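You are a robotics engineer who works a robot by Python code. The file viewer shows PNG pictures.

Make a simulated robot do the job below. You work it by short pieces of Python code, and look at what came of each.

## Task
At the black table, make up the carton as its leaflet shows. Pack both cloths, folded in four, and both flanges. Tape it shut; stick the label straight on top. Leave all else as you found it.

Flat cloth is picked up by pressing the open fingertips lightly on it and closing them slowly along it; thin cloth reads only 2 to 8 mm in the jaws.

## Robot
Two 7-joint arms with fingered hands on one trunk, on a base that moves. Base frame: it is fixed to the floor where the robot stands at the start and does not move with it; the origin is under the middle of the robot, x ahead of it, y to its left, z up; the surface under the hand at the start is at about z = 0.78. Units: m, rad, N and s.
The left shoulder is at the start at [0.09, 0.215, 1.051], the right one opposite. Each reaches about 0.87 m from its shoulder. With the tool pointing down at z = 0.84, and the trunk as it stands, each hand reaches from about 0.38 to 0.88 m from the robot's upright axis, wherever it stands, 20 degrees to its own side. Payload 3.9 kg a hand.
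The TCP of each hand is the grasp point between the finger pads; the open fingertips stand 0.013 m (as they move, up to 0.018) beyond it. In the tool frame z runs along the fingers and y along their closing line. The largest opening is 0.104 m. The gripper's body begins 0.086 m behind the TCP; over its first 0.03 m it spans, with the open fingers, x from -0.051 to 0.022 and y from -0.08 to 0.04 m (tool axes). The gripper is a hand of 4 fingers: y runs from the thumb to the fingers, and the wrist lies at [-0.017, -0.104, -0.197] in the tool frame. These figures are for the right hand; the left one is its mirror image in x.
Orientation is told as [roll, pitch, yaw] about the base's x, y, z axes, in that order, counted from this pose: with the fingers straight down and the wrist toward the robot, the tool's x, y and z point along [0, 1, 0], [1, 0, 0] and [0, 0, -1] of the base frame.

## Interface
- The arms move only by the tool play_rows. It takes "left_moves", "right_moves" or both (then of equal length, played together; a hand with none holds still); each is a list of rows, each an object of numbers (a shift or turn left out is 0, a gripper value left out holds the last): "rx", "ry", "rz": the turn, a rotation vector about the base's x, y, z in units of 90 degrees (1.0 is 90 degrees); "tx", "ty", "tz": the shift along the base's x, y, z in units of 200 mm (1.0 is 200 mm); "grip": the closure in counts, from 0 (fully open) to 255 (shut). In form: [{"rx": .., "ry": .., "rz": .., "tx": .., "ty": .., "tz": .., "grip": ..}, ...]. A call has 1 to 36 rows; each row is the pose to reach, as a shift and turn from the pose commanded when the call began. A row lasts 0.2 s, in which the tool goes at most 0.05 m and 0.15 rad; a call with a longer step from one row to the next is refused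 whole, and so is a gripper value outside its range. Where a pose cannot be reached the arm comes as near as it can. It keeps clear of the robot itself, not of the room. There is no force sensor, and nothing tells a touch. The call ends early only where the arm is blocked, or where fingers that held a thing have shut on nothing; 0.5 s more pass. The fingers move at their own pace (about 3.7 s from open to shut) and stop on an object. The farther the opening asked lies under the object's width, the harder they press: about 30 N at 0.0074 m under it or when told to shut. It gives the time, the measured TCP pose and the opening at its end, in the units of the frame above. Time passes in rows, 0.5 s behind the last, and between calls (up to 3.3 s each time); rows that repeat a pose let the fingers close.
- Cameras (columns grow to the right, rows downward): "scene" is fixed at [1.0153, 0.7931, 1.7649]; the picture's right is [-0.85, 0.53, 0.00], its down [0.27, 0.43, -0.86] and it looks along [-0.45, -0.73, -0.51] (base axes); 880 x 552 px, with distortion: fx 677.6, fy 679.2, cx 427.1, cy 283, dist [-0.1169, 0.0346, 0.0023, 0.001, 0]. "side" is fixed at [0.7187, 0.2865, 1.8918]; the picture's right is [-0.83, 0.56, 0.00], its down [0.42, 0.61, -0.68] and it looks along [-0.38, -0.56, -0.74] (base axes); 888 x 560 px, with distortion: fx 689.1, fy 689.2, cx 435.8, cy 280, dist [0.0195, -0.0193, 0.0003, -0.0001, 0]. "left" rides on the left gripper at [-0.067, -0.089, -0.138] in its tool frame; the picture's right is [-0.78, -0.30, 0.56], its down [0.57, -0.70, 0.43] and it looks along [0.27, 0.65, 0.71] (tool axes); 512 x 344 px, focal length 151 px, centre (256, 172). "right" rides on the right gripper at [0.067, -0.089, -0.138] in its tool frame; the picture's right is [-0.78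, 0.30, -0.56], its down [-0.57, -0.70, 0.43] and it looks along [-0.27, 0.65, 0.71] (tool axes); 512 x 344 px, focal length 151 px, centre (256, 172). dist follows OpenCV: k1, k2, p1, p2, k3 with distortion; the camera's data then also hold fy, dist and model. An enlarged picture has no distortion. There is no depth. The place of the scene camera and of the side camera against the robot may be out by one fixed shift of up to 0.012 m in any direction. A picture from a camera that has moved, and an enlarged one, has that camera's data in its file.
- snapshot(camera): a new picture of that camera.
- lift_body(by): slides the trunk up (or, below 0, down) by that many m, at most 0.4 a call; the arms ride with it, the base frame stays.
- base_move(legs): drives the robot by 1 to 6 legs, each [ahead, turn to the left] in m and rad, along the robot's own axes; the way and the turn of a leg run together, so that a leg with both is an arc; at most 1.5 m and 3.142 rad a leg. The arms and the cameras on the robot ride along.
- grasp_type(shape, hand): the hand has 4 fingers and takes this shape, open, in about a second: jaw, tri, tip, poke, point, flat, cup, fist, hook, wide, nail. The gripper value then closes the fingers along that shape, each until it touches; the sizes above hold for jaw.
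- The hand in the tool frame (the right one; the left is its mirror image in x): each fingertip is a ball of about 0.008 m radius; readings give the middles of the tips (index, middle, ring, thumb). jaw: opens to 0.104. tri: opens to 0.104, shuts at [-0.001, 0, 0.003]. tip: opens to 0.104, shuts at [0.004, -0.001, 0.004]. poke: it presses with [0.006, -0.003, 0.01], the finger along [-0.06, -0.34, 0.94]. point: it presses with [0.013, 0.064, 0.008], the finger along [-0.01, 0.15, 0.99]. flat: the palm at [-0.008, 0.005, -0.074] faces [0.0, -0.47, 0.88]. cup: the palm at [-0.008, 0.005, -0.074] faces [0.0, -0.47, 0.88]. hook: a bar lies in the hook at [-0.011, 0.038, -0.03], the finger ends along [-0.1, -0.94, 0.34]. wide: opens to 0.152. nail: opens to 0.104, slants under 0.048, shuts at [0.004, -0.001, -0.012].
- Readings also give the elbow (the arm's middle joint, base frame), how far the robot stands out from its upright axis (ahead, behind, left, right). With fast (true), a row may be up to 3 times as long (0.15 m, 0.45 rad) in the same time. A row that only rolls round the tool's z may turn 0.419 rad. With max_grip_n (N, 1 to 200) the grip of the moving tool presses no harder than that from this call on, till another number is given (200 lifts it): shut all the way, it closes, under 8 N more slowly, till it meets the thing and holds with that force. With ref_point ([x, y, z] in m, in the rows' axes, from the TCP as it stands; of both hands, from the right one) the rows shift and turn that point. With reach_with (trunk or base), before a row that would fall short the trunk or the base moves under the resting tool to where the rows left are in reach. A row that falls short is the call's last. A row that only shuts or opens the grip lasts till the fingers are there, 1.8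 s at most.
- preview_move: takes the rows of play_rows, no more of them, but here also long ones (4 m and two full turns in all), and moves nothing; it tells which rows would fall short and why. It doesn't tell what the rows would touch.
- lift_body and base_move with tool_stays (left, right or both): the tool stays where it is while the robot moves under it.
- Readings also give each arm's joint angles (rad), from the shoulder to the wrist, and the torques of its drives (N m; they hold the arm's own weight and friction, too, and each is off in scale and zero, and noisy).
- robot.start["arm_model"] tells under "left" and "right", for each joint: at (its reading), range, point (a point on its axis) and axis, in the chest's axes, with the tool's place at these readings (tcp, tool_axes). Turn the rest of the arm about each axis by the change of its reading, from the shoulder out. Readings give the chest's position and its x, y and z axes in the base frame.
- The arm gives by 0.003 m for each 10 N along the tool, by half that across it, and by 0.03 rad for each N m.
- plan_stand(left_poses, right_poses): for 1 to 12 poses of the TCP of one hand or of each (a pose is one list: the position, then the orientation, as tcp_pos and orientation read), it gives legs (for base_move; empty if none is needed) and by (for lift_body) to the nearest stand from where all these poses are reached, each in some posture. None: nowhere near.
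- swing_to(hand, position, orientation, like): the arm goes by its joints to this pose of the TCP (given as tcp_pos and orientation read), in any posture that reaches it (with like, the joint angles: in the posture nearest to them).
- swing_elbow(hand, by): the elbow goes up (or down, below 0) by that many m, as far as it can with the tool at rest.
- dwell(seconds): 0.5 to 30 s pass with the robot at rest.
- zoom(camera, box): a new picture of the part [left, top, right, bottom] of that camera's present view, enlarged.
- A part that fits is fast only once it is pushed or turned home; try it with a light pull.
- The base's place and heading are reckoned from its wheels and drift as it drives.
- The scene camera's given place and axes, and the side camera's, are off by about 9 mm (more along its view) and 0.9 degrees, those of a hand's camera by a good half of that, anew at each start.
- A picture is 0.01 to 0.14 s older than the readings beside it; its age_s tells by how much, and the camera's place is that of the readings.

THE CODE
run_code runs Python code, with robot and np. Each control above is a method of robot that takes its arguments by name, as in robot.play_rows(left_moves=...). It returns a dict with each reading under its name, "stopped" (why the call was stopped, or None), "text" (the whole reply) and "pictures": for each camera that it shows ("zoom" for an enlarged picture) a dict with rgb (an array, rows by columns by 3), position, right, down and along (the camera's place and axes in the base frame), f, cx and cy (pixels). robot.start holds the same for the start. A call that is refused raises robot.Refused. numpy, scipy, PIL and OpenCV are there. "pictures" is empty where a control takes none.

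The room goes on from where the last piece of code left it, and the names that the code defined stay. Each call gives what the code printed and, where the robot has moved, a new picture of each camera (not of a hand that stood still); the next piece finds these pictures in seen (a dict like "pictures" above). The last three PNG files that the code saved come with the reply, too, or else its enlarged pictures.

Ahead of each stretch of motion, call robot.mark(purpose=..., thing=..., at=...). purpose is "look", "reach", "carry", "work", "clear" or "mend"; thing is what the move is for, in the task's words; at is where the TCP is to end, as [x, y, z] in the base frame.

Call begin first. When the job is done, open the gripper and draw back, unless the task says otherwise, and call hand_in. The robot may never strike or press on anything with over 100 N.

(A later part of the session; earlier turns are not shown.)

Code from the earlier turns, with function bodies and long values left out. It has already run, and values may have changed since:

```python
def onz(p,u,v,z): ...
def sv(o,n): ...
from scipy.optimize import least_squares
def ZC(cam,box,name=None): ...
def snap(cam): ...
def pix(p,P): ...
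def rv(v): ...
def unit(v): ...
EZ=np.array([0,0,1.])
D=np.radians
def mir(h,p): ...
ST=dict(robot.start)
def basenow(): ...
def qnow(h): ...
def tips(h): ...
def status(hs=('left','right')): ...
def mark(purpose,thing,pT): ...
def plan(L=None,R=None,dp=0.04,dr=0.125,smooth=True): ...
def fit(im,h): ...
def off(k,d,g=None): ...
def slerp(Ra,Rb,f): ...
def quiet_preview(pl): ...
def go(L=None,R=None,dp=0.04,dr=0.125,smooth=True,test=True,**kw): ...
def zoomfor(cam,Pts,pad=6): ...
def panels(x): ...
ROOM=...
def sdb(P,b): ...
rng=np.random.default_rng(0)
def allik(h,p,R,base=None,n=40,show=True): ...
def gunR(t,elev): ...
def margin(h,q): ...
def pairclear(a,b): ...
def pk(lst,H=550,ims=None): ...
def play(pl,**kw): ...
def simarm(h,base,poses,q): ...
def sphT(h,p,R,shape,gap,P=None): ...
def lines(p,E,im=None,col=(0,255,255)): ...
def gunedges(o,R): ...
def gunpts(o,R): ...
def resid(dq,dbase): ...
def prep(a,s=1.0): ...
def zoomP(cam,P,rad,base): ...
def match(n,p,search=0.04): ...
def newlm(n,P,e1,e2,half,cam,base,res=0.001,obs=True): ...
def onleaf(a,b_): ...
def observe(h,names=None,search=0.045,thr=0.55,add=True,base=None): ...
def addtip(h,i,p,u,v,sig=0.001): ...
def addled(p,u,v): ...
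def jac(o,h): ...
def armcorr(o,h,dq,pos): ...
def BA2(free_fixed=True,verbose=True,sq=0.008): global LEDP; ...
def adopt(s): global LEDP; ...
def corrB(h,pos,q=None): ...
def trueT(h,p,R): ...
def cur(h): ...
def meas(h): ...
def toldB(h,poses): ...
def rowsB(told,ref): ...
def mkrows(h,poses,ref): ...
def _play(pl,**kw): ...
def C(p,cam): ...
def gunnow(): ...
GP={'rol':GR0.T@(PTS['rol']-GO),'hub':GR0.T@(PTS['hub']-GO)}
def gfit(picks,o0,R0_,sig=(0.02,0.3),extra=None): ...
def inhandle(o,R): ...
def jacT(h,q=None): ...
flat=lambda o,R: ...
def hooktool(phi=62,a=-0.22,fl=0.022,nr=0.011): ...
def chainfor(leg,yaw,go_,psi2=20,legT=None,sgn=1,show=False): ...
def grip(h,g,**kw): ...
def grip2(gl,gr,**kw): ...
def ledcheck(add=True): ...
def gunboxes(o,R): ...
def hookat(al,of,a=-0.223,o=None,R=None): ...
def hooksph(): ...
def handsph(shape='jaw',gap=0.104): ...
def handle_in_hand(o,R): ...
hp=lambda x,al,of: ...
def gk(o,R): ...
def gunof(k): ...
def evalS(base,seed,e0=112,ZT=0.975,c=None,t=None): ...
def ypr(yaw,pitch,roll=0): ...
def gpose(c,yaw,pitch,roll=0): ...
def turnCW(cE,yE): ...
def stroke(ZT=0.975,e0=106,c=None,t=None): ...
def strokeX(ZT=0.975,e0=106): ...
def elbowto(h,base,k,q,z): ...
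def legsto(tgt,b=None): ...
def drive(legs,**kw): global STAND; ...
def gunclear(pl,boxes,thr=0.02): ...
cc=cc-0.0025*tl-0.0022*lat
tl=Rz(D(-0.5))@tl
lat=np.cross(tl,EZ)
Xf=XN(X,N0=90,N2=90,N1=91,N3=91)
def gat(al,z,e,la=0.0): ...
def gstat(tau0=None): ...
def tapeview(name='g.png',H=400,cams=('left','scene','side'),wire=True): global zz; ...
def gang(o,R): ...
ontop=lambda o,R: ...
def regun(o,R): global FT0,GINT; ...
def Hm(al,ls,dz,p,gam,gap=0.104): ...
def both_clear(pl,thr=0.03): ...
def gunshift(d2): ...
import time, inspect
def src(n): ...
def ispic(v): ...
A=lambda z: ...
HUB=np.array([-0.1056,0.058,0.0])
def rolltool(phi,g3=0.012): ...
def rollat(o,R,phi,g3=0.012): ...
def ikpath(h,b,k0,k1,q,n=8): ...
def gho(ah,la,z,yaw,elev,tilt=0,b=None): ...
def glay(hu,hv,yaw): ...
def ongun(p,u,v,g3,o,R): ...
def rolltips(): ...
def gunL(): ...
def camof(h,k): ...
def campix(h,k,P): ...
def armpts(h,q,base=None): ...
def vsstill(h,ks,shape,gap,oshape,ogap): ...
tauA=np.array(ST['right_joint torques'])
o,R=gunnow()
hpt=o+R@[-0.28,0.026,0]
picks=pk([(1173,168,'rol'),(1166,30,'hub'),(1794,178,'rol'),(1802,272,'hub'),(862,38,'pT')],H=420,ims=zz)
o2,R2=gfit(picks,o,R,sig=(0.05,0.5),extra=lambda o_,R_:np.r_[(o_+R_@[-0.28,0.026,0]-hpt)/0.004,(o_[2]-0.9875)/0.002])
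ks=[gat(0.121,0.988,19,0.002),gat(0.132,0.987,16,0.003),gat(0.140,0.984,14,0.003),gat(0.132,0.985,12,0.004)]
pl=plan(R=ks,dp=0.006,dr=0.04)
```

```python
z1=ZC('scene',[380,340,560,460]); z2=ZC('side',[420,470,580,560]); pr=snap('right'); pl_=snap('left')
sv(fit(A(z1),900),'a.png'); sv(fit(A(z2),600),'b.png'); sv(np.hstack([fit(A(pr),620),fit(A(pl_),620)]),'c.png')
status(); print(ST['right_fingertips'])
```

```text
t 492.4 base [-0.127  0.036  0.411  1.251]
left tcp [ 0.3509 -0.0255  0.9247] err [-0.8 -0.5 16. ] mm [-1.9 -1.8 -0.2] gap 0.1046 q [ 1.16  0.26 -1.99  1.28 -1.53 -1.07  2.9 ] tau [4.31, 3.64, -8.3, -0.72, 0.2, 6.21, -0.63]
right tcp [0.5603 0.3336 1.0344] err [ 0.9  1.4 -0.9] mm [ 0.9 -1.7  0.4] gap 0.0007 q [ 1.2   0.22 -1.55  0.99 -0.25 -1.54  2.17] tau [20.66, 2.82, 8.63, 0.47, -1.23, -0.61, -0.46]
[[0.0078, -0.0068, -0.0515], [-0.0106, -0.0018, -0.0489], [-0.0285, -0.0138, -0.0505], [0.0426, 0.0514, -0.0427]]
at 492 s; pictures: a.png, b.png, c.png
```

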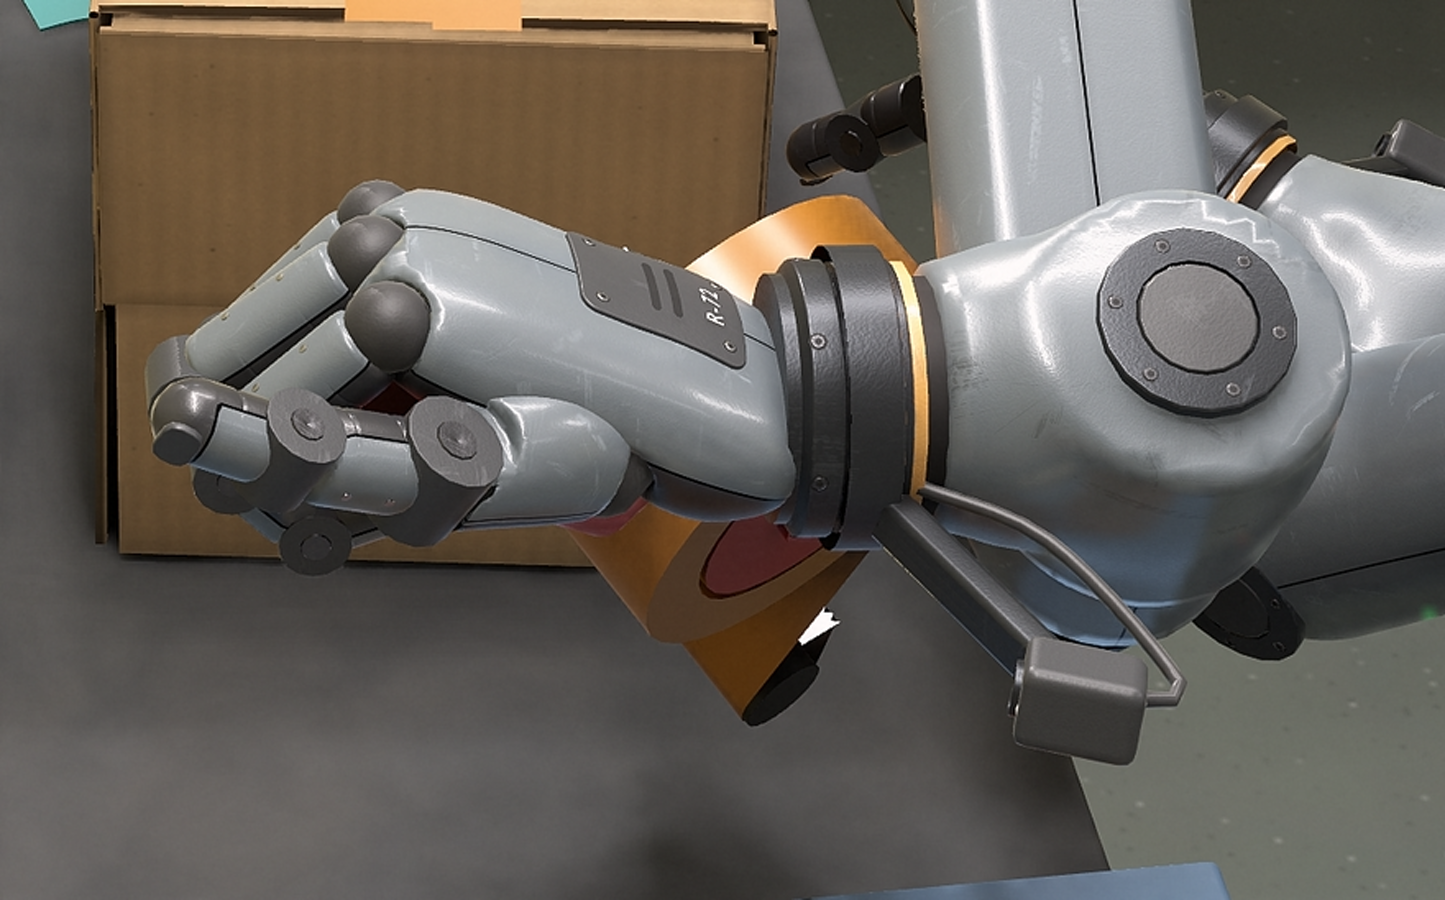

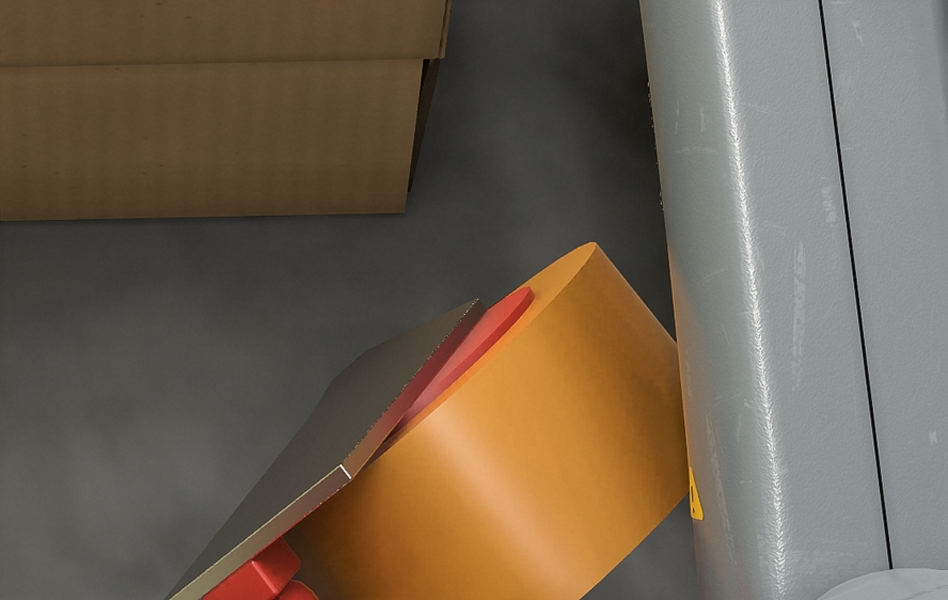

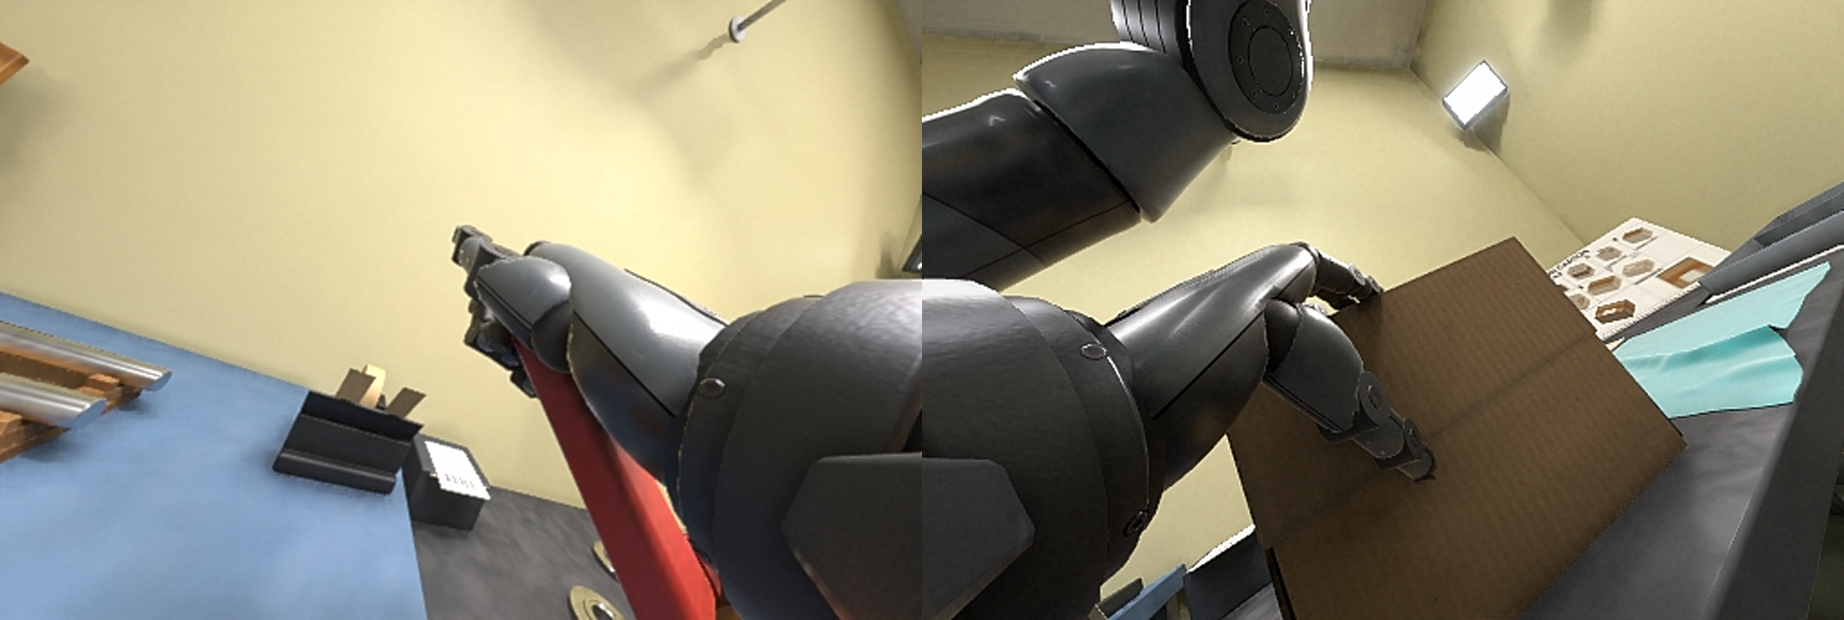

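```python
o,R=gunnow(); hpt=o+R@[-0.275,0.026,0]
GP['blade']=np.array([-0.0119,0.0266,0.026])
picks=pk([(783,690,'rol'),(838,621,'blade')],H=900,ims=[z1])+pk([(343,468,'pT')],H=600,ims=[z2])
Pr=onz(*picks[0][:3],0.84); g1_=unit(Pr-hpt); g3_=unit(R[:,2]-g1_*(R[:,2]@g1_)); Rg0=np.stack([g1_,np.cross(g3_,g1_),g3_],1)
rim=pk([(655,638,0),(650,600,0),(700,632,0),(690,530,0)],H=900,ims=[z1]); rimF=pk([(592,243,0),(520,282,0),(500,390,0),(420,425,0)],H=600,ims=[z2])
def rimres(o_,R_): return np.r_[[(np.hypot(*(ongun(q[0],q[1],q[2],0.024,o_,R_)-HUB)[:2])-0.052)/0.003 for q in rim[:3]],[(np.hypot(*(ongun(q[0],q[1],q[2],-0.024,o_,R_)-HUB)[:2])-0.052)/0.003 for q in rimF[:2]]]
o2,R2=gfit(picks,hpt-Rg0@[-0.275,0.026,0],Rg0,sig=(0.1,1),extra=lambda o_,R_:np.r_[(o_+R_@[-0.275,0.026,0]-hpt)/0.012,rimres(o_,R_)])
print(o2,R2,rimres(o2,R2)); handle_in_hand(o2,R2); print('hub',o2+R2@HUB,'lowest',gunpts(o2,R2)[:,2].min())
zr_=ZC('right',[230,130,430,343])
sv(np.hstack([fit(lines(z,gunedges(o2,R2)),430) for z in (z1,z2,zr_)]),'a.png')
```

```text
res [  1.3   8.    0.4  -0.  -10.3  -4. ]
[0.4103 0.214  0.8912] [[-0.4411 -0.7252 -0.5287]
 [-0.4416 -0.3374  0.8313]
 [-0.7813  0.6002 -0.1715]] [4.5424 1.3345 4.9177 5.5953 4.6024]
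  a -0.17 x -0.056 along -0.044 off 0.013
  a -0.20 x -0.038 along -0.023 off 0.000
  a -0.23 x -0.020 along -0.003 off -0.013
  a -0.26 x -0.003 along 0.017 off -0.025
  a -0.29 x 0.015 along 0.038 off -0.038
  g3 in (along,off) [-0.65  0.02]
  tips [[0.008, 0.0, 0.025], [-0.011, 0.006, 0.025], [-0.028, -0.005, 0.03], [0.043, 0.056, 0.006]]
hub [0.4148 0.2411 1.0085] lowest 0.8748405946921658
at 492 s; pictures: none, as the robot has not moved
```

```python
def gres(o_,R_,picks):
    r=[]
    for p,u,v,key in picks:
        P=o_+R_@(GP[key] if isinstance(key,str) else np.array(key)); uu,vv=pix(p,P[None]); sc=((P-p['position'])@p['along'])/p['f']/0.001; r+=[(uu[0]-u)*sc,(vv[0]-v)*sc]
    return np.array(r)
def circres(o_,R_,pts,c,g3,rad):
    a=np.linspace(0,2*np.pi,181); P=np.c_[c[0]+rad*np.cos(a),c[1]+rad*np.sin(a),np.full(181,g3)]@R_.T+o_; out=[]
    for p,u,v,_ in pts:
        uu,vv=pix(p,P); out.append(np.hypot(uu-u,vv-v).min()*((P[0]-p['position'])@p['along'])/p['f']/0.001)
    return np.array(out)
core=pk([(700,585,0),(735,522,0),(770,582,0),(715,598,0)],H=900,ims=[z1])
def full(x,R0_):
    o_,R_=x[:3],rv(x[3:])@R0_
    return np.r_[gres(o_,R_,picks),circres(o_,R_,rim,HUB,0.024,0.052),circres(o_,R_,rimF[:2],HUB,-0.024,0.052),circres(o_,R_,core,HUB,0.024,0.038),(o_+R_@[-0.275,0.026,0]-hpt)/0.02]
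best=[]
for i in range(25):
    R0_=rv(rng.normal(0,0.5,3))@Rg0; s=least_squares(full,np.r_[hpt-R0_@[-0.275,0.026,0],0,0,0],args=(R0_,),loss='soft_l1',max_nfev=60); best.append((s.cost,s.x[:3],rv(s.x[3:])@R0_,s.fun))
best.sort(key=lambda b:b[0]); print([round(b[0],1) for b in best[:6]]); _,o2,R2,f_=best[0]; print(np.round(f_,1))
print(o2,R2); handle_in_hand(o2,R2); print('hub',o2+R2@HUB,'lowest',gunpts(o2,R2)[:,2].min())
sv(np.hstack([fit(lines(z,gunedges(o2,R2)),400) for z in (z1,z2,zr_)]),'a.png')
```

```text
[np.float64(3.7), np.float64(3.7), np.float64(3.7), np.float64(3.8), np.float64(3.8), np.float64(3.8)]
[-0.   0.7  0.5 -0.7  0.3 -0.3  0.9  0.6  0.4  1.8  0.8  0.2  1.3  0.6  0.6  0.5 -0.1  0.  -0.2]
[0.3977 0.1663 0.8568] [[-0.4572 -0.7533 -0.4728]
 [-0.5696 -0.1602  0.8062]
 [-0.683   0.6379 -0.3558]]
  a -0.17 x -0.086 along -0.073 off 0.049
  a -0.20 x -0.065 along -0.054 off 0.040
  a -0.23 x -0.044 along -0.035 off 0.030
  a -0.26 x -0.023 along -0.016 off 0.021
  a -0.29 x -0.002 along 0.004 off 0.011
  g3 in (along,off) [-0.68  0.2 ]
  tips [[0.008, 0.0, 0.025], [-0.011, 0.006, 0.025], [-0.028, -0.005, 0.03], [0.043, 0.056, 0.006]]
hub [0.4022 0.2171 0.9659] lowest 0.8359853396219241
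at 492 s; pictures: a.png
```

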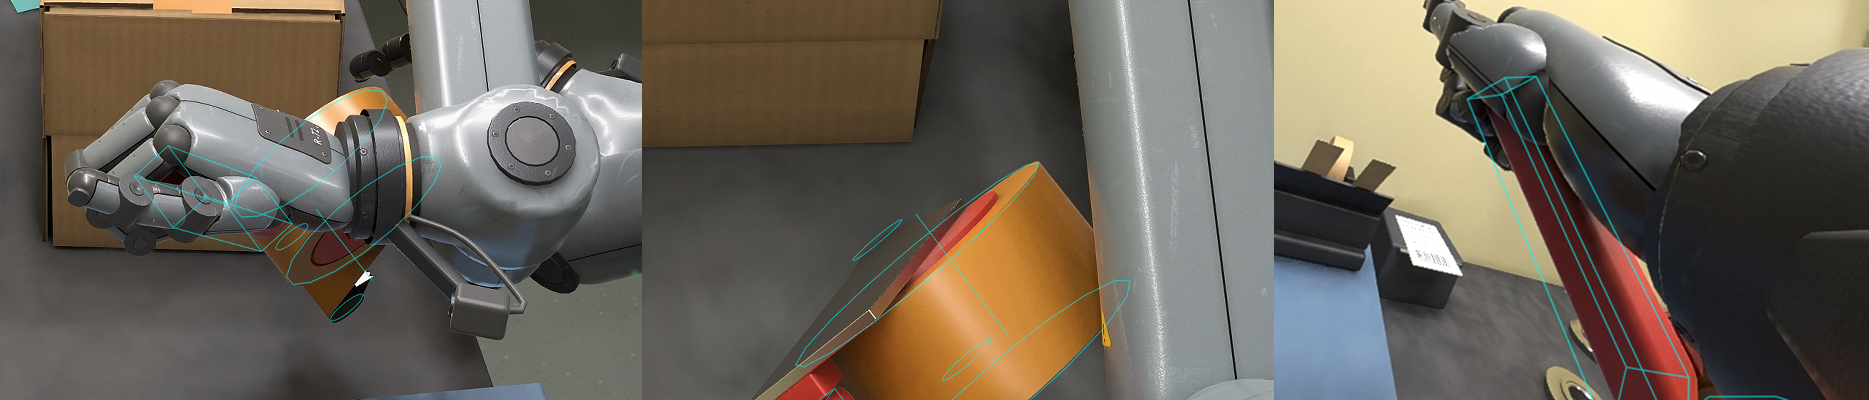

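```python
regun(o2,R2); o,R=gunnow()
Sr=sphT('right',*meas('right'),'hook',0,armpts('right',qnow('right')))
Cg=(Sr[0]-o)@R
for nm in ('palm','base','cam','arm'):
    i=[j for j,n in enumerate(Sr[2]) if n==nm]; j=min(i,key=lambda j:np.linalg.norm(Cg[j]-HUB)-Sr[1][j]); print(nm,np.round(Cg[j],3),round(Sr[1][j],3))
for phi in range(-180,180,20):
    kl=rollat(o,R,phi,0.009); c=[pairclear(Sr,sphT('left',*off(kl,-kl[1][:,2]*d),'jaw',0.13)) for d in (0,0.04)]; print(phi,[(round(x[0]*1000),x[1],x[2]) for x in c])
def widthtool(psi,c,flip):
    """jaw pinch across the gun's width at point c (g1,g2), coming from direction psi"""
    z=-np.array([np.cos(D(psi)),np.sin(D(psi)),0]); y=np.array([0,0,1.0])*flip; return np.array([c[0],c[1],-0.003]),np.stack([np.cross(y,z),y,z],1)
for psi in (-90,-45,45,70,100):
  for flip in (1,-1):
    p_,R_=widthtool(psi,HUB[:2]+0.025*np.array([np.cos(D(psi)),np.sin(D(psi))]),flip); kl=(o+R@p_,R@R_); x=pairclear(Sr,sphT('left',*kl,'jaw',0.09)); print('width',psi,flip,round(x[0]*1000),x[1],x[2],np.round(kl[1][:,2],2),np.round(kl[1][:,1],2))
```

```text
palm [-0.242  0.088  0.037] 0.034
base [-0.234  0.102  0.046] 0.04
cam [-0.261  0.096  0.129] 0.025
arm [-0.131  0.146  0.026] 0.032
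-180 [(-13, 'arm', 'f0'), (-7, 'arm', 'f0')]
-160 [(-3, 'arm', 'f0'), (12, 'arm', 'f0')]
-140 [(4, 'arm', 'f0'), (23, 'arm', 'f0')]
-120 [(7, 'arm', 'th'), (21, 'arm', 'th')]
-100 [(-8, 'arm', 'th'), (0, 'arm', 'th')]
-80 [(-26, 'arm', 'th'), (-22, 'arm', 'th')]
-60 [(-40, 'arm', 'th'), (-41, 'arm', 'th')]
-40 [(-29, 'arm', 'th'), (-27, 'arm', 'th')]
-20 [(-10, 'arm', 'palm'), (-5, 'arm', 'th')]
0 [(-6, 'arm', 'palm'), (16, 'arm', 'th')]
20 [(-4, 'arm', 'palm'), (22, 'arm', 'palm')]
40 [(-7, 'arm', 'f2'), (13, 'arm', 'f2')]
60 [(-17, 'arm', 'f2'), (-2, 'arm', 'f2')]
80 [(-30, 'arm', 'f2'), (-23, 'arm', 'f2')]
100 [(-34, 'arm', 'f2'), (-43, 'arm', 'f2')]
120 [(-30, 'arm', 'f1'), (-43, 'arm', 'f1')]
140 [(-29, 'arm', 'f0'), (-43, 'arm', 'f0')]
160 [(-24, 'arm', 'f0'), (-27, 'arm', 'f0')]
width -90 1 38 arm f2 [-0.75 -0.16  0.64] [-0.47  0.81 -0.36]
width -90 -1 45 arm th [-0.75 -0.16  0.64] [ 0.47 -0.81  0.36]
width -45 1 46 arm f0 [-0.21  0.29  0.93] [-0.47  0.81 -0.36]
width -45 -1 48 arm th [-0.21  0.29  0.93] [ 0.47 -0.81  0.36]
width 45 1 -9 arm cam [0.86 0.52 0.03] [-0.47  0.81 -0.36]
width 45 -1 15 arm f2 [0.86 0.52 0.03] [ 0.47 -0.81  0.36]
width 70 1 -38 arm cam [ 0.86  0.35 -0.37] [-0.47  0.81 -0.36]
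width 70 -1 -29 arm f2 [ 0.86  0.35 -0.37] [ 0.47 -0.81  0.36]
width 100 1 -44 arm palm [ 0.66  0.06 -0.75] [-0.47  0.81 -0.36]
width 100 -1 -38 arm palm [ 0.66  0.06 -0.75] [ 0.47 -0.81  0.36]
at 492 s; pictures: none, as the robot has not moved
```

```python
PSI=35
def catchpose(o,R,psi=PSI,rad=0.027):
    p_,R_=widthtool(psi,HUB[:2]+rad*np.array([np.cos(D(psi)),np.sin(D(psi))]),-1); return (o+R@p_,R@R_)
kC=catchpose(o,R); print(kC[0],np.round(kC[1],2))
kCp=off(kC,-kC[1][:,2]*0.065,95)
k0=cur('left'); k1=(k0[0]-lat*0.035+EZ*0.04,slerp(k0[1],kC[1],0.08),80)
k2=(np.array([0.285,0.05,0.945]),slerp(k0[1],kC[1],0.5),85); k3=(np.array([0.295,0.125,0.935]),slerp(k0[1],kC[1],0.85),90)
pl=plan(L=[k1,k2,k3,kCp,kC+(95,)],dp=0.03,dr=0.1)
vsstill('left',pl['left'],'jaw',0.095,'hook',0)
BX=panels(Xf)+ROOM; rs=simarm('left',basenow(),[k[:2] for k in pl['left']],qnow('left'))
print([(round(d[0]*1000),d[1]) for k,r in zip(pl['left'],rs) for S in [sphT('left',*k[:2],'jaw',0.095,r[3])] for d in [min(((sdb(S[0],b_)-S[1]).min(),b_[0]) for b_ in BX)]])
print([round(min((sdb(S[0],b_)-S[1]).min() for b_ in gunboxes(o,R))*1000) for k in pl['left'] for S in [sphT('left',*k[:2],'jaw',0.095)]])
print([np.round(r[0],1).tolist() for r in rs[::4]],np.round(rs[-1][0],2),max(r[1] for r in rs)); print(quiet_preview(pl)[:300])
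```

```text
[0.3819 0.1996 0.9618] [[-0.35  0.47  0.81]
 [ 0.2  -0.81  0.56]
 [ 0.91  0.36  0.19]]
[75, 54, 48, 46, 45, 46, 48, 52, 53, 53, 52, 51, 52, 53, 55, 53, 44, 37, 34, 32, 31]
[(-9, 'W0'), (10, 'N0'), (21, 'N0'), (25, 'N0'), (29, 'W0'), (33, 'W0'), (38, 'W0'), (43, 'W0'), (47, 'W0'), (49, 'W0'), (48, 'W0'), (46, 'W0'), (45, 'W0'), (43, 'W0'), (42, 'W0'), (37, 'W0'), (31, 'W0'), (34, 'W0'), (35, 'W0'), (36, 'W3'), (41, 'W3')]
[85, 112, 122, 121, 113, 106, 100, 95, 92, 88, 81, 77, 75, 75, 71, 59, 42, 27, 16, 15, 11]
[[1.1, 0.3, -2.0, 1.4, -1.5, -1.0, 2.8], [1.0, 0.5, -1.8, 1.7, -1.4, -1.0, 2.1], [0.8, 0.5, -1.8, 1.8, -1.4, -1.1, 1.5], [0.6, 0.5, -1.7, 1.7, -1.5, -1.2, 1.2], [0.6, 0.5, -1.6, 1.6, -1.6, -1.2, 0.9], [0.6, 0.5, -1.5, 1.4, -1.6, -1.2, 1.0]] [ 0.62  0.49 -1.47  1.44 -1.57 -1.16  0.98] 3.413465639710788e-05
every row is in reach
left fingertips at the last pose, as now bent (base frame): [[0.444, -0.02, 0.973], [0.44, -0.012, 0.994], [0.43, -0.005, 1.015], [0.424, 0.096, 0.94]]
at 492 s; pictures: scene, side
```

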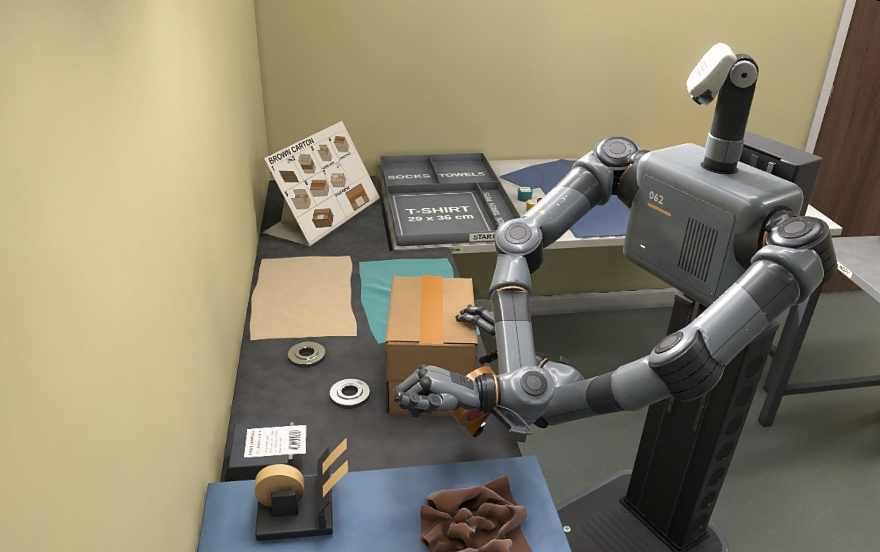

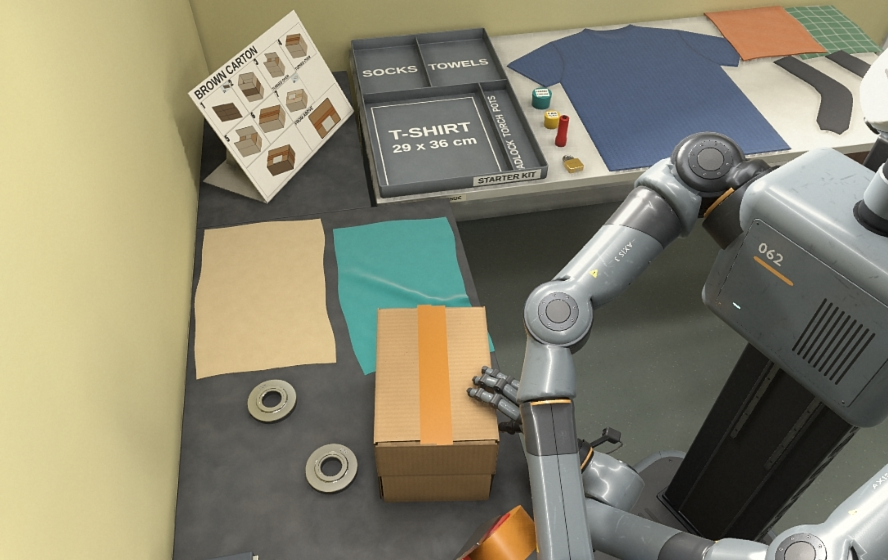

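```python
mark('mend','tape gun: catch it by the roll',kC[0])
go(L=[k1,k2,k3,kCp],dp=0.03,dr=0.1); status()
o,R=gunnow(); zl=zoomfor('left',np.vstack([gunpts(o,R),tips('left')]),pad=10); z1=ZC('scene',[380,340,560,460]); z2=ZC('side',[420,470,580,560])
sv(fit(lines(zl,gunedges(o,R)),800),'a.png'); sv(np.hstack([fit(lines(z,gunedges(o,R)),520) for z in (z1,z2)]),'b.png')
```

```text
t 497.2 base [-0.123  0.035  0.411  1.251]
left tcp [0.3298 0.1636 0.948 ] err [ 0.4  0.2 -0.7] mm [-0.2  0.3  0.1] gap 0.0941 q [ 0.95  0.4  -2.    1.52 -1.18 -1.64  0.94] tau [11.64, -1.2, 5.75, 5.95, -0.7, -0.3, -0.21]
right tcp [0.5636 0.3328 1.0322] err [ 4.2  0.7 -3.1] mm [ 0.9 -1.5  0.6] gap 0.0007 q [ 1.19  0.22 -1.55  0.99 -0.25 -1.54  2.17] tau [21.25, 2.31, 8.37, 0.82, -1.22, -0.6, -0.44]
at 497 s; pictures: scene, left, side, a.png, b.png
```

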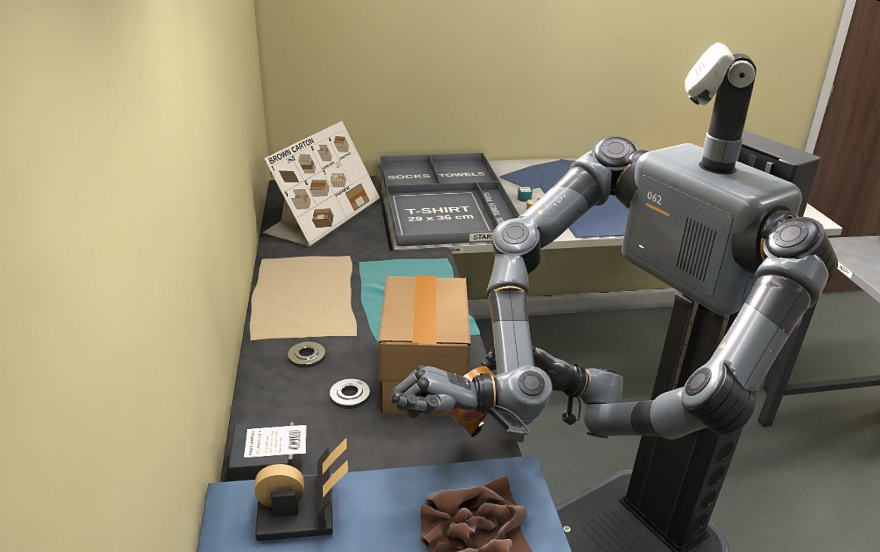

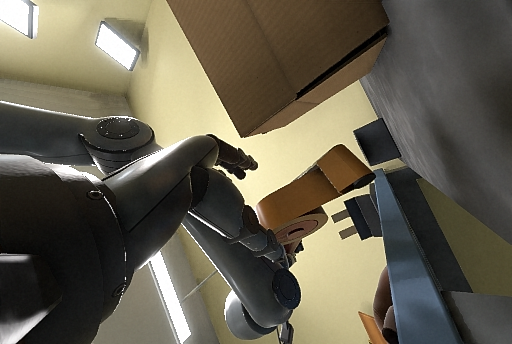

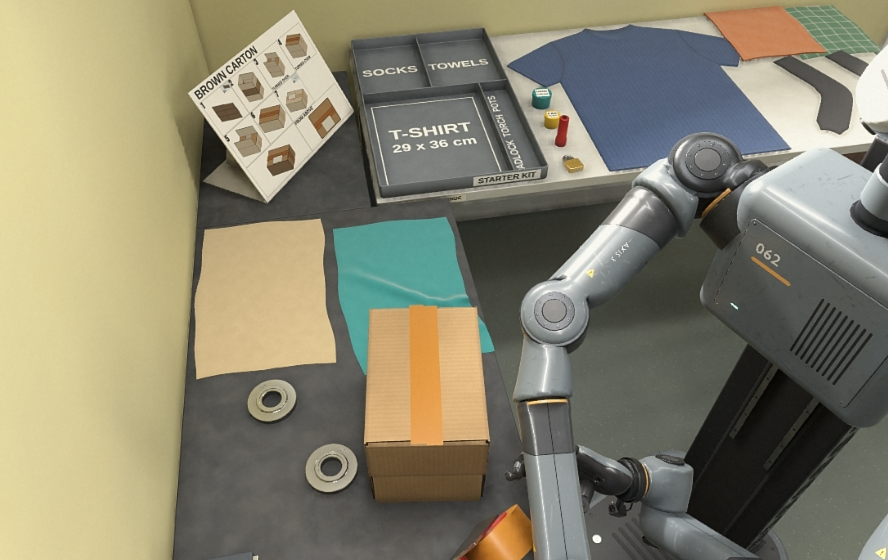

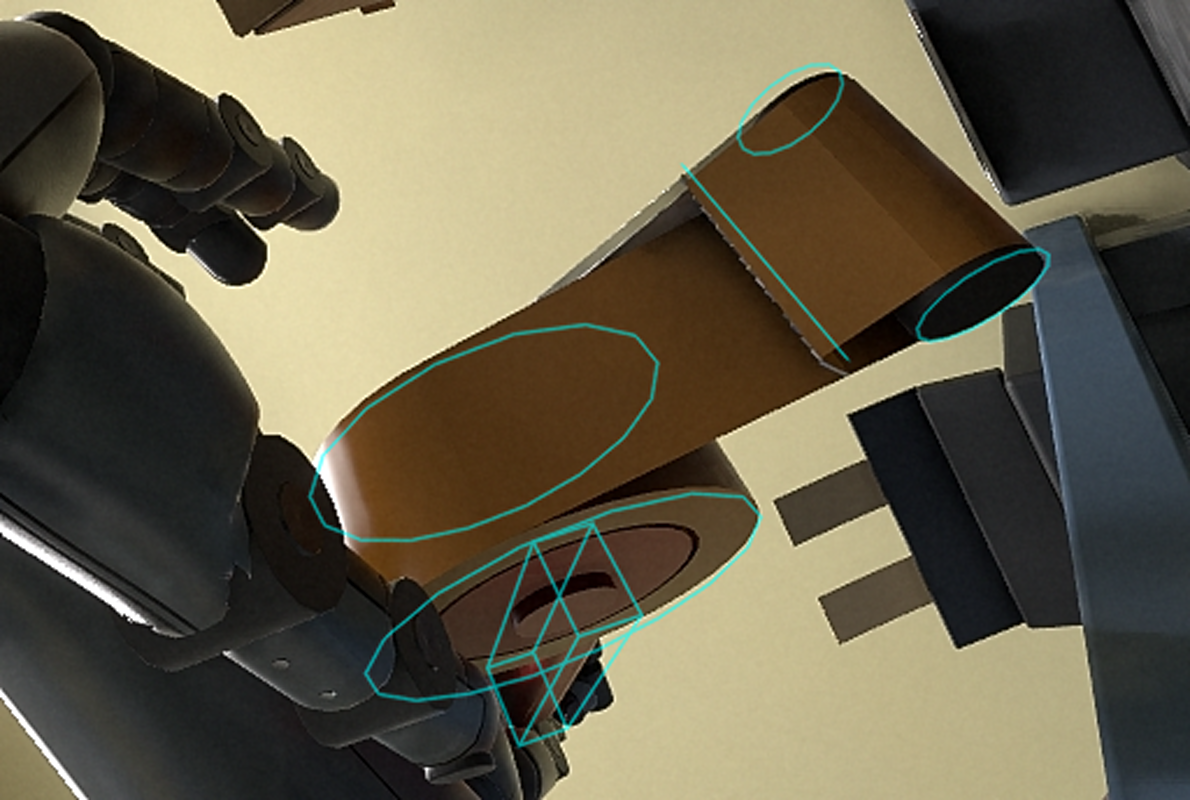

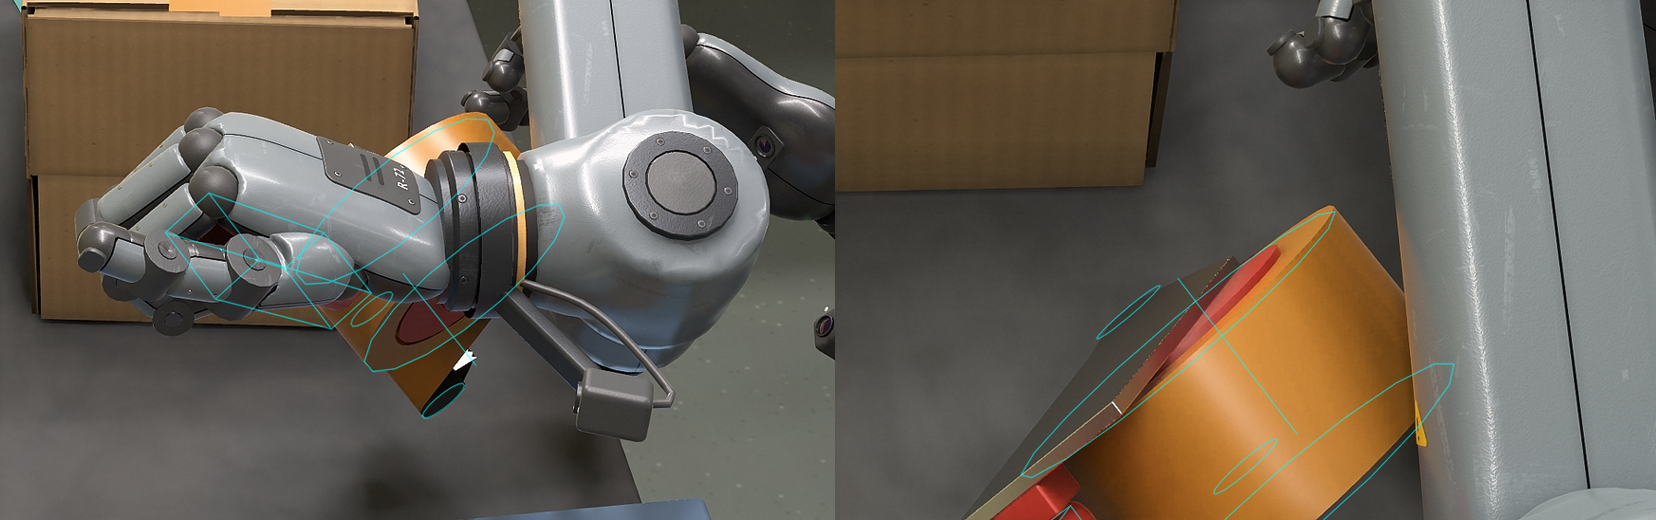

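```python
o,R=gunnow(); kC=catchpose(o,R)
go(L=[off(kC,-kC[1][:,2]*0.03,100),kC+(108,)],dp=0.015)
r=grip('left',215,max_grip_n=200); status(); print(ST['left_fingertips'])
o,R=gunnow(); print(np.round((tips('left')-o)@R,3))
zl=zoomfor('left',np.vstack([gunpts(o,R),tips('left')]),pad=10); z1=ZC('scene',[380,340,560,460]); z2=ZC('side',[420,470,580,560])
sv(fit(lines(zl,gunedges(o,R)),800),'a.png'); sv(np.hstack([fit(lines(z,gunedges(o,R)),520) for z in (z1,z2)]),'b.png')
```

```text
t 500.5 base [-0.124  0.035  0.411  1.251]
left tcp [0.3857 0.1988 0.9593] err [ 0.3  0.5 -0.7] mm [-0.3  0.2 -0.1] gap 0.0416 q [ 1.02  0.45 -1.96  1.45 -1.13 -1.53  1.05] tau [13.57, 0.23, 6.29, 5.72, -0.74, -0.49, -0.27]
right tcp [0.5637 0.3328 1.0323] err [ 4.3  0.7 -3.1] mm [ 0.9 -1.5  0.5] gap 0.0007 q [ 1.19  0.22 -1.55  0.99 -0.25 -1.54  2.17] tau [21.13, 2.62, 8.36, 0.98, -1.18, -0.62, -0.47]
[[-0.0092, 0.0321, 0.0037], [0.011, 0.0305, 0.0032], [0.0319, 0.0279, -0.0007], [-0.0002, -0.0322, 0.0026]]
[[-0.081  0.063 -0.035]
 [-0.092  0.08  -0.033]
 [-0.101  0.099 -0.031]
 [-0.085  0.071  0.029]]
at 501 s; pictures: scene, left, side, a.png, b.png
```

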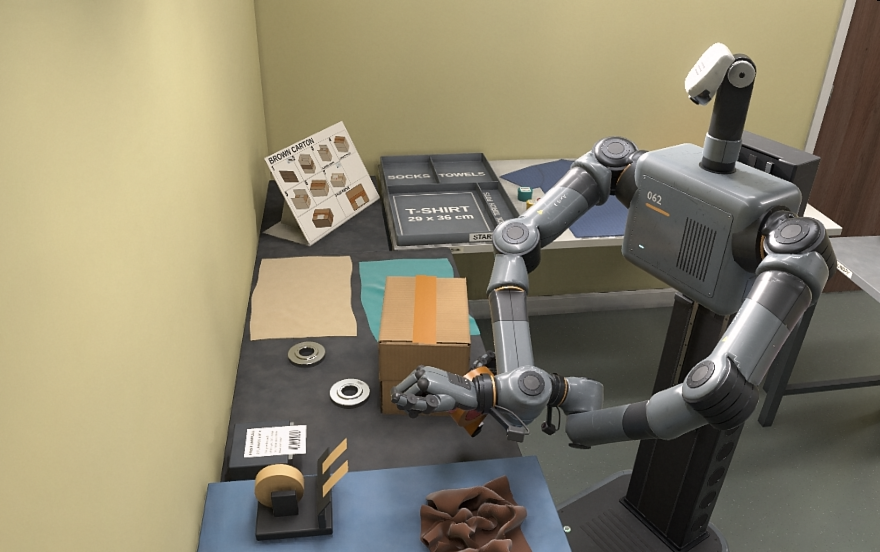

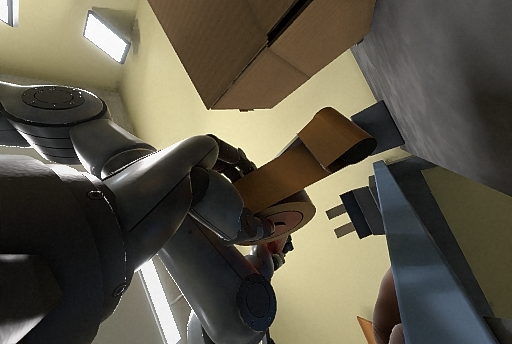

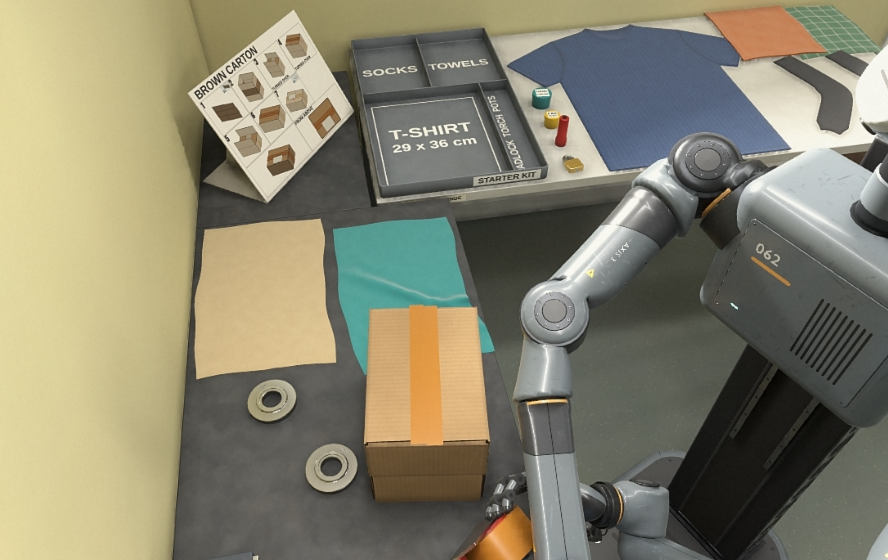

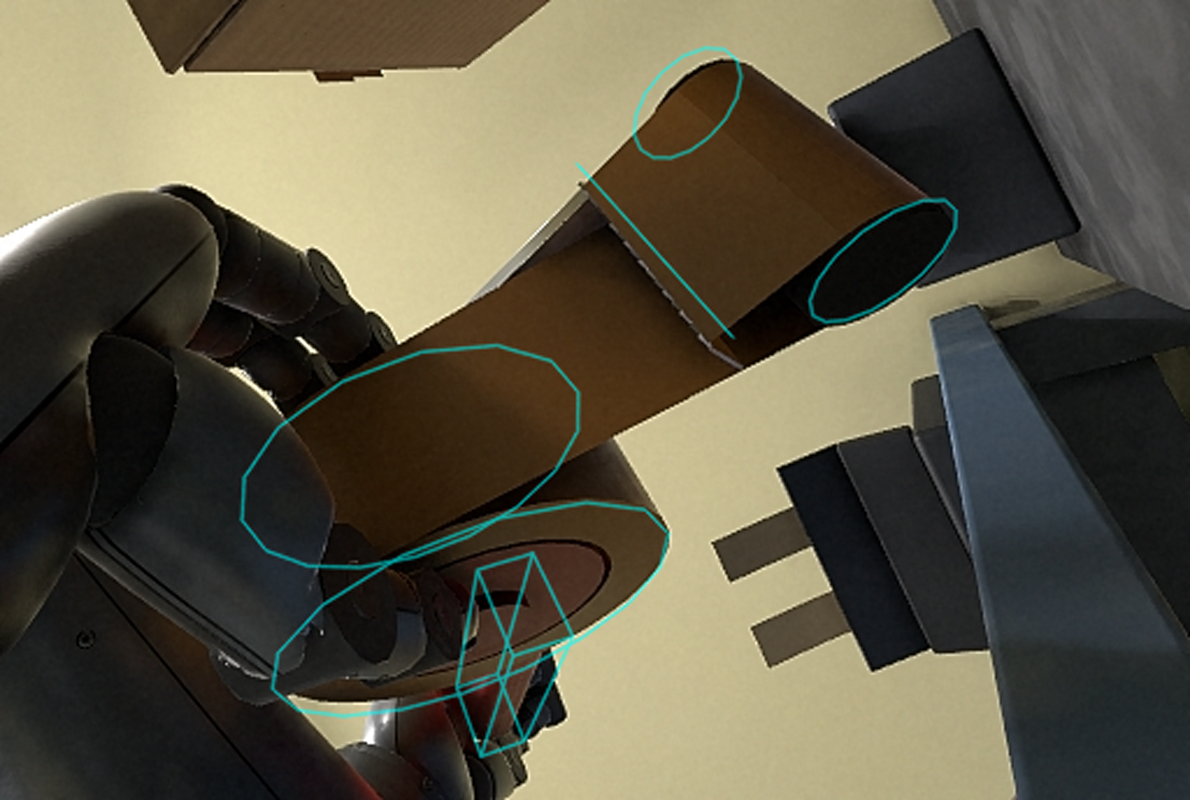

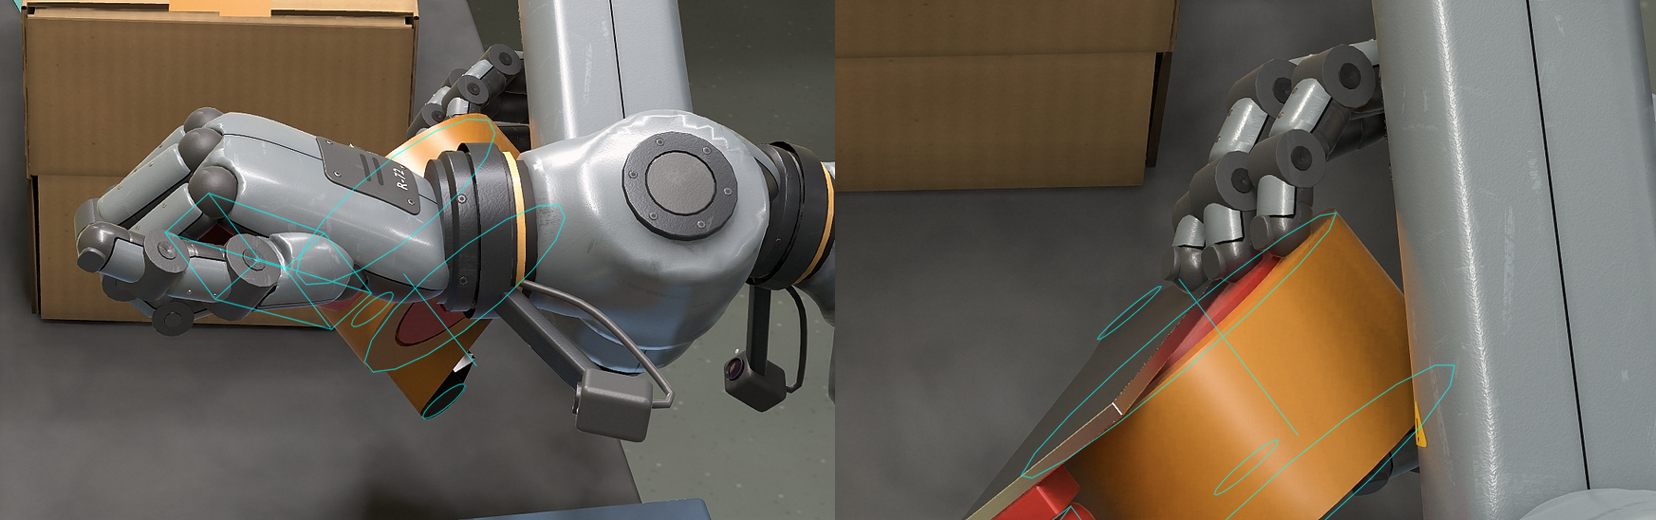

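```python
pL_,RL_=meas('left'); GINL=(RL_.T@(o-pL_),RL_.T@R)
def rolltool(phi,g3=0.012,h='left'):
    """TCP and axes in the gun frame: fingers toward angle phi, tips at g3"""
    y=np.array([np.cos(D(phi)),np.sin(D(phi)),0]); z=np.array([0,0,-1.0]); R=np.stack([np.cross(y,z),y,z],1)
    return HUB+[0,0,g3]-R@mir(h,[-0.005,0,0.003]),R
def rollat(o,R,phi,g3=0.012,h='left'):
    p_,R_=rolltool(phi,g3,h); return (o+R@p_,R@R_)
def gpo(al,z,e,la=0.0): return cc+tl*al+lat*la+EZ*z,gunR(tl,e)
STK=[(-0.144,0.915,140),(-0.144,0.975,135),(-0.132,0.988,115),(-0.06,0.988,95),(0.0,0.988,80),(0.07,0.988,62),(0.132,0.988,45),(0.144,0.975,25),(0.144,0.945,12),(0.144,0.915,5)]
t0_=time.time()
for h,phi in [('right',-90),('right',-60),('right',-35),('right',100),('left',125),('left',-112),('left',-60)]:
    ks=[rollat(*gpo(*s),phi,0.009,h) for s in STK]; out=[]
    for m,q,P in allik(h,*ks[4],n=10,show=False)[:4]:
        a=simarm(h,basenow(),ks[4::-1],q)[::-1]; b_=simarm(h,basenow(),ks[5:],q); rs=a+b_
        out.append(''.join('x' if r[1]>0.002 else str(min(9,int(margin(h,r[0])*10))) for r in rs)+' '+str(np.round(q,1).tolist()))
    print(h,phi,*out,sep='\n   ')
print(time.time()-t0_)
```

```text
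right
   -90
   334200xxxx [-0.9, 1.0, 0.2, 2.4, -1.1, -0.3, 0.3]
   11220xxxxx [2.7, 1.5, 2.5, 2.4, -1.1, -1.2, 1.2]
   112200xxxx [-0.3, 2.5, -0.6, 2.5, -1.0, -1.2, 1.3]
   00120x0234 [1.4, 2.2, -2.3, 2.5, -1.3, -0.8, 0.9]
right
   -60
right
   -35
right
   100
   x000234455 [-0.2, 0.4, -0.4, 2.1, -1.5, -1.6, 2.7]
   1xxx022333 [-0.4, -0.2, -0.3, 2.4, 1.3, 1.1, -0.7]
left
   125
   xxx2467766 [0.9, 0.1, -1.3, 1.7, 1.9, 0.7, -2.1]
   xxx246631x [1.0, 0.0, -1.4, 1.3, -1.6, -0.8, 1.6]
   xxx1134444 [0.2, -0.3, -1.1, 1.5, 0.5, 0.2, -1.4]
left
   -112
left
   -60
   xxxx055567 [1.9, -0.4, -1.7, 1.3, 0.8, -1.6, -1.9]
1.2459475994110107
at 501 s; pictures: none, as the robot has not moved
```

```python
def hpinch(o,R,a=-0.232,dip=0):
    """right jaw across the handle's width, from the roll's side"""
    z=np.array([np.sin(D(dip)),-np.cos(D(dip)),0]); y=np.array([0,0,-1.0]); return (o+R@[a,0.026,0],R@np.stack([np.cross(y,z),y,z],1))
def gkL(o,R): Rt_=R@GINL[1].T; return (o-Rt_@GINL[0],Rt_)
def ghang(hub,az,steep=97):
    g3=np.array([np.cos(D(az)),np.sin(D(az)),0]); t=np.cross(g3,EZ); R=gunR(t,steep); return np.array(hub)-R@HUB,R
print(ghang([0,0,0],180)[1])
b=basenow(); res=[]; t0_=time.time()
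while time.time()-t0_<45:
    x=([rng.uniform(0.38,0.55),rng.uniform(0.1,0.25),rng.uniform(1.05,1.2)],rng.uniform(120,180),rng.uniform(78,98)); dip=rng.uniform(0,25)
    o_,R_=ghang(*x); kl=gkL(o_,R_); rl=ikpath('left',b,cur('left'),kl,qnow('left'),3)[-1]
    if rl[1]>0.001: continue
    kr=hpinch(o_,R_,dip=dip); rr=ikpath('right',b,cur('right'),kr,qnow('right'),5)[-1]
    if rr[1]>0.001: continue
    k2=rollat(o_,R_,125,0.009); r2=ikpath('left',b,kl,k2,rl[0],5)[-1]
    if r2[1]>0.001: continue
    Sr=sphT('right',*kr,'jaw',0.05,rr[3]); c1=pairclear(Sr,sphT('left',*kl,'jaw',0.06,rl[3]))[0]; c2=pairclear(Sr,sphT('left',*k2,'jaw',0.12,r2[3]))[0]
    res.append((min(margin('left',rl[0]),margin('right',rr[0]),margin('left',r2[0]),c1*12,c2*12),x,dip,c1,c2,rl[0],rr[0],r2[0]))
print(len(res))
for r in sorted(res,key=lambda r:-r[0])[:10]: print(round(r[0],2),np.round(r[1][0],2),round(r[1][1]),round(r[1][2]),round(r[2]),round(r[3]*1000),round(r[4]*1000),*[np.round(q,1).tolist() for q in r[5:]])
```

```text
[[ 0.     -0.     -1.    ]
 [ 0.1219 -0.9925  0.    ]
 [-0.9925 -0.1219  0.    ]]
1423
0.42 [0.49 0.24 1.16] 167 97 22 98 51 [1.2, 0.1, -1.7, 0.8, -1.0, -1.6, 0.0] [0.8, 0.8, -0.6, 2.1, 0.2, -1.1, 2.3] [1.5, 0.9, -1.8, 1.5, -2.0, -0.9, 2.5]
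0.41 [0.5  0.25 1.17] 172 94 18 95 45 [1.2, 0.1, -1.7, 0.7, -1.0, -1.6, -0.0] [0.9, 0.8, -0.6, 2.0, 0.3, -1.0, 2.3] [1.4, 1.0, -1.6, 1.5, -1.9, -0.8, 2.4]
0.4 [0.5  0.19 1.2 ] 165 84 15 93 41 [1.2, -0.0, -1.6, 0.9, -0.9, -1.6, -0.0] [0.9, 0.8, -0.5, 2.1, 0.4, -1.2, 2.2] [1.4, 0.9, -1.5, 1.5, -1.9, -0.8, 2.6]
0.39 [0.49 0.25 1.11] 164 90 21 97 49 [1.1, 0.1, -1.7, 0.7, -1.0, -1.6, 0.2] [0.8, 0.7, -0.7, 2.0, 0.1, -1.2, 2.3] [1.4, 0.8, -1.8, 1.3, -2.0, -1.1, 2.6]
0.39 [0.48 0.25 1.17] 166 94 20 97 48 [1.2, 0.2, -1.7, 1.0, -1.0, -1.6, -0.0] [0.8, 0.7, -0.6, 2.1, 0.2, -1.2, 2.3] [1.5, 1.0, -1.7, 1.5, -2.0, -0.9, 2.6]
0.39 [0.47 0.24 1.12] 161 94 9 88 32 [1.1, 0.2, -1.7, 0.9, -1.1, -1.6, 0.1] [0.7, 0.7, -0.7, 2.1, -0.2, -1.1, 2.6] [1.5, 0.9, -1.9, 1.4, -2.0, -1.0, 2.6]
0.39 [0.49 0.22 1.1 ] 159 95 14 93 40 [1.1, 0.0, -1.8, 0.6, -1.1, -1.6, 0.2] [0.6, 0.7, -0.7, 2.1, -0.2, -1.1, 2.6] [1.5, 0.8, -1.9, 1.3, -2.0, -1.1, 2.6]
0.39 [0.47 0.24 1.06] 159 94 20 97 48 [1.0, -0.0, -1.8, 0.6, -1.1, -1.6, 0.3] [0.7, 0.7, -0.8, 2.1, -0.1, -1.2, 2.5] [1.4, 0.7, -2.0, 1.2, -2.0, -1.2, 2.6]
0.38 [0.47 0.24 1.18] 165 90 12 91 38 [1.2, 0.2, -1.7, 1.1, -1.0, -1.6, -0.1] [0.8, 0.7, -0.6, 2.1, 0.1, -1.2, 2.4] [1.5, 1.0, -1.7, 1.6, -2.0, -0.9, 2.6]
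0.38 [0.47 0.25 1.08] 165 92 15 94 42 [1.0, -0.0, -1.8, 0.6, -1.1, -1.6, 0.2] [0.7, 0.7, -0.7, 2.1, -0.1, -1.0, 2.5] [1.4, 0.8, -1.9, 1.4, -1.9, -1.1, 2.5]
at 501 s; pictures: none, as the robot has not moved
```

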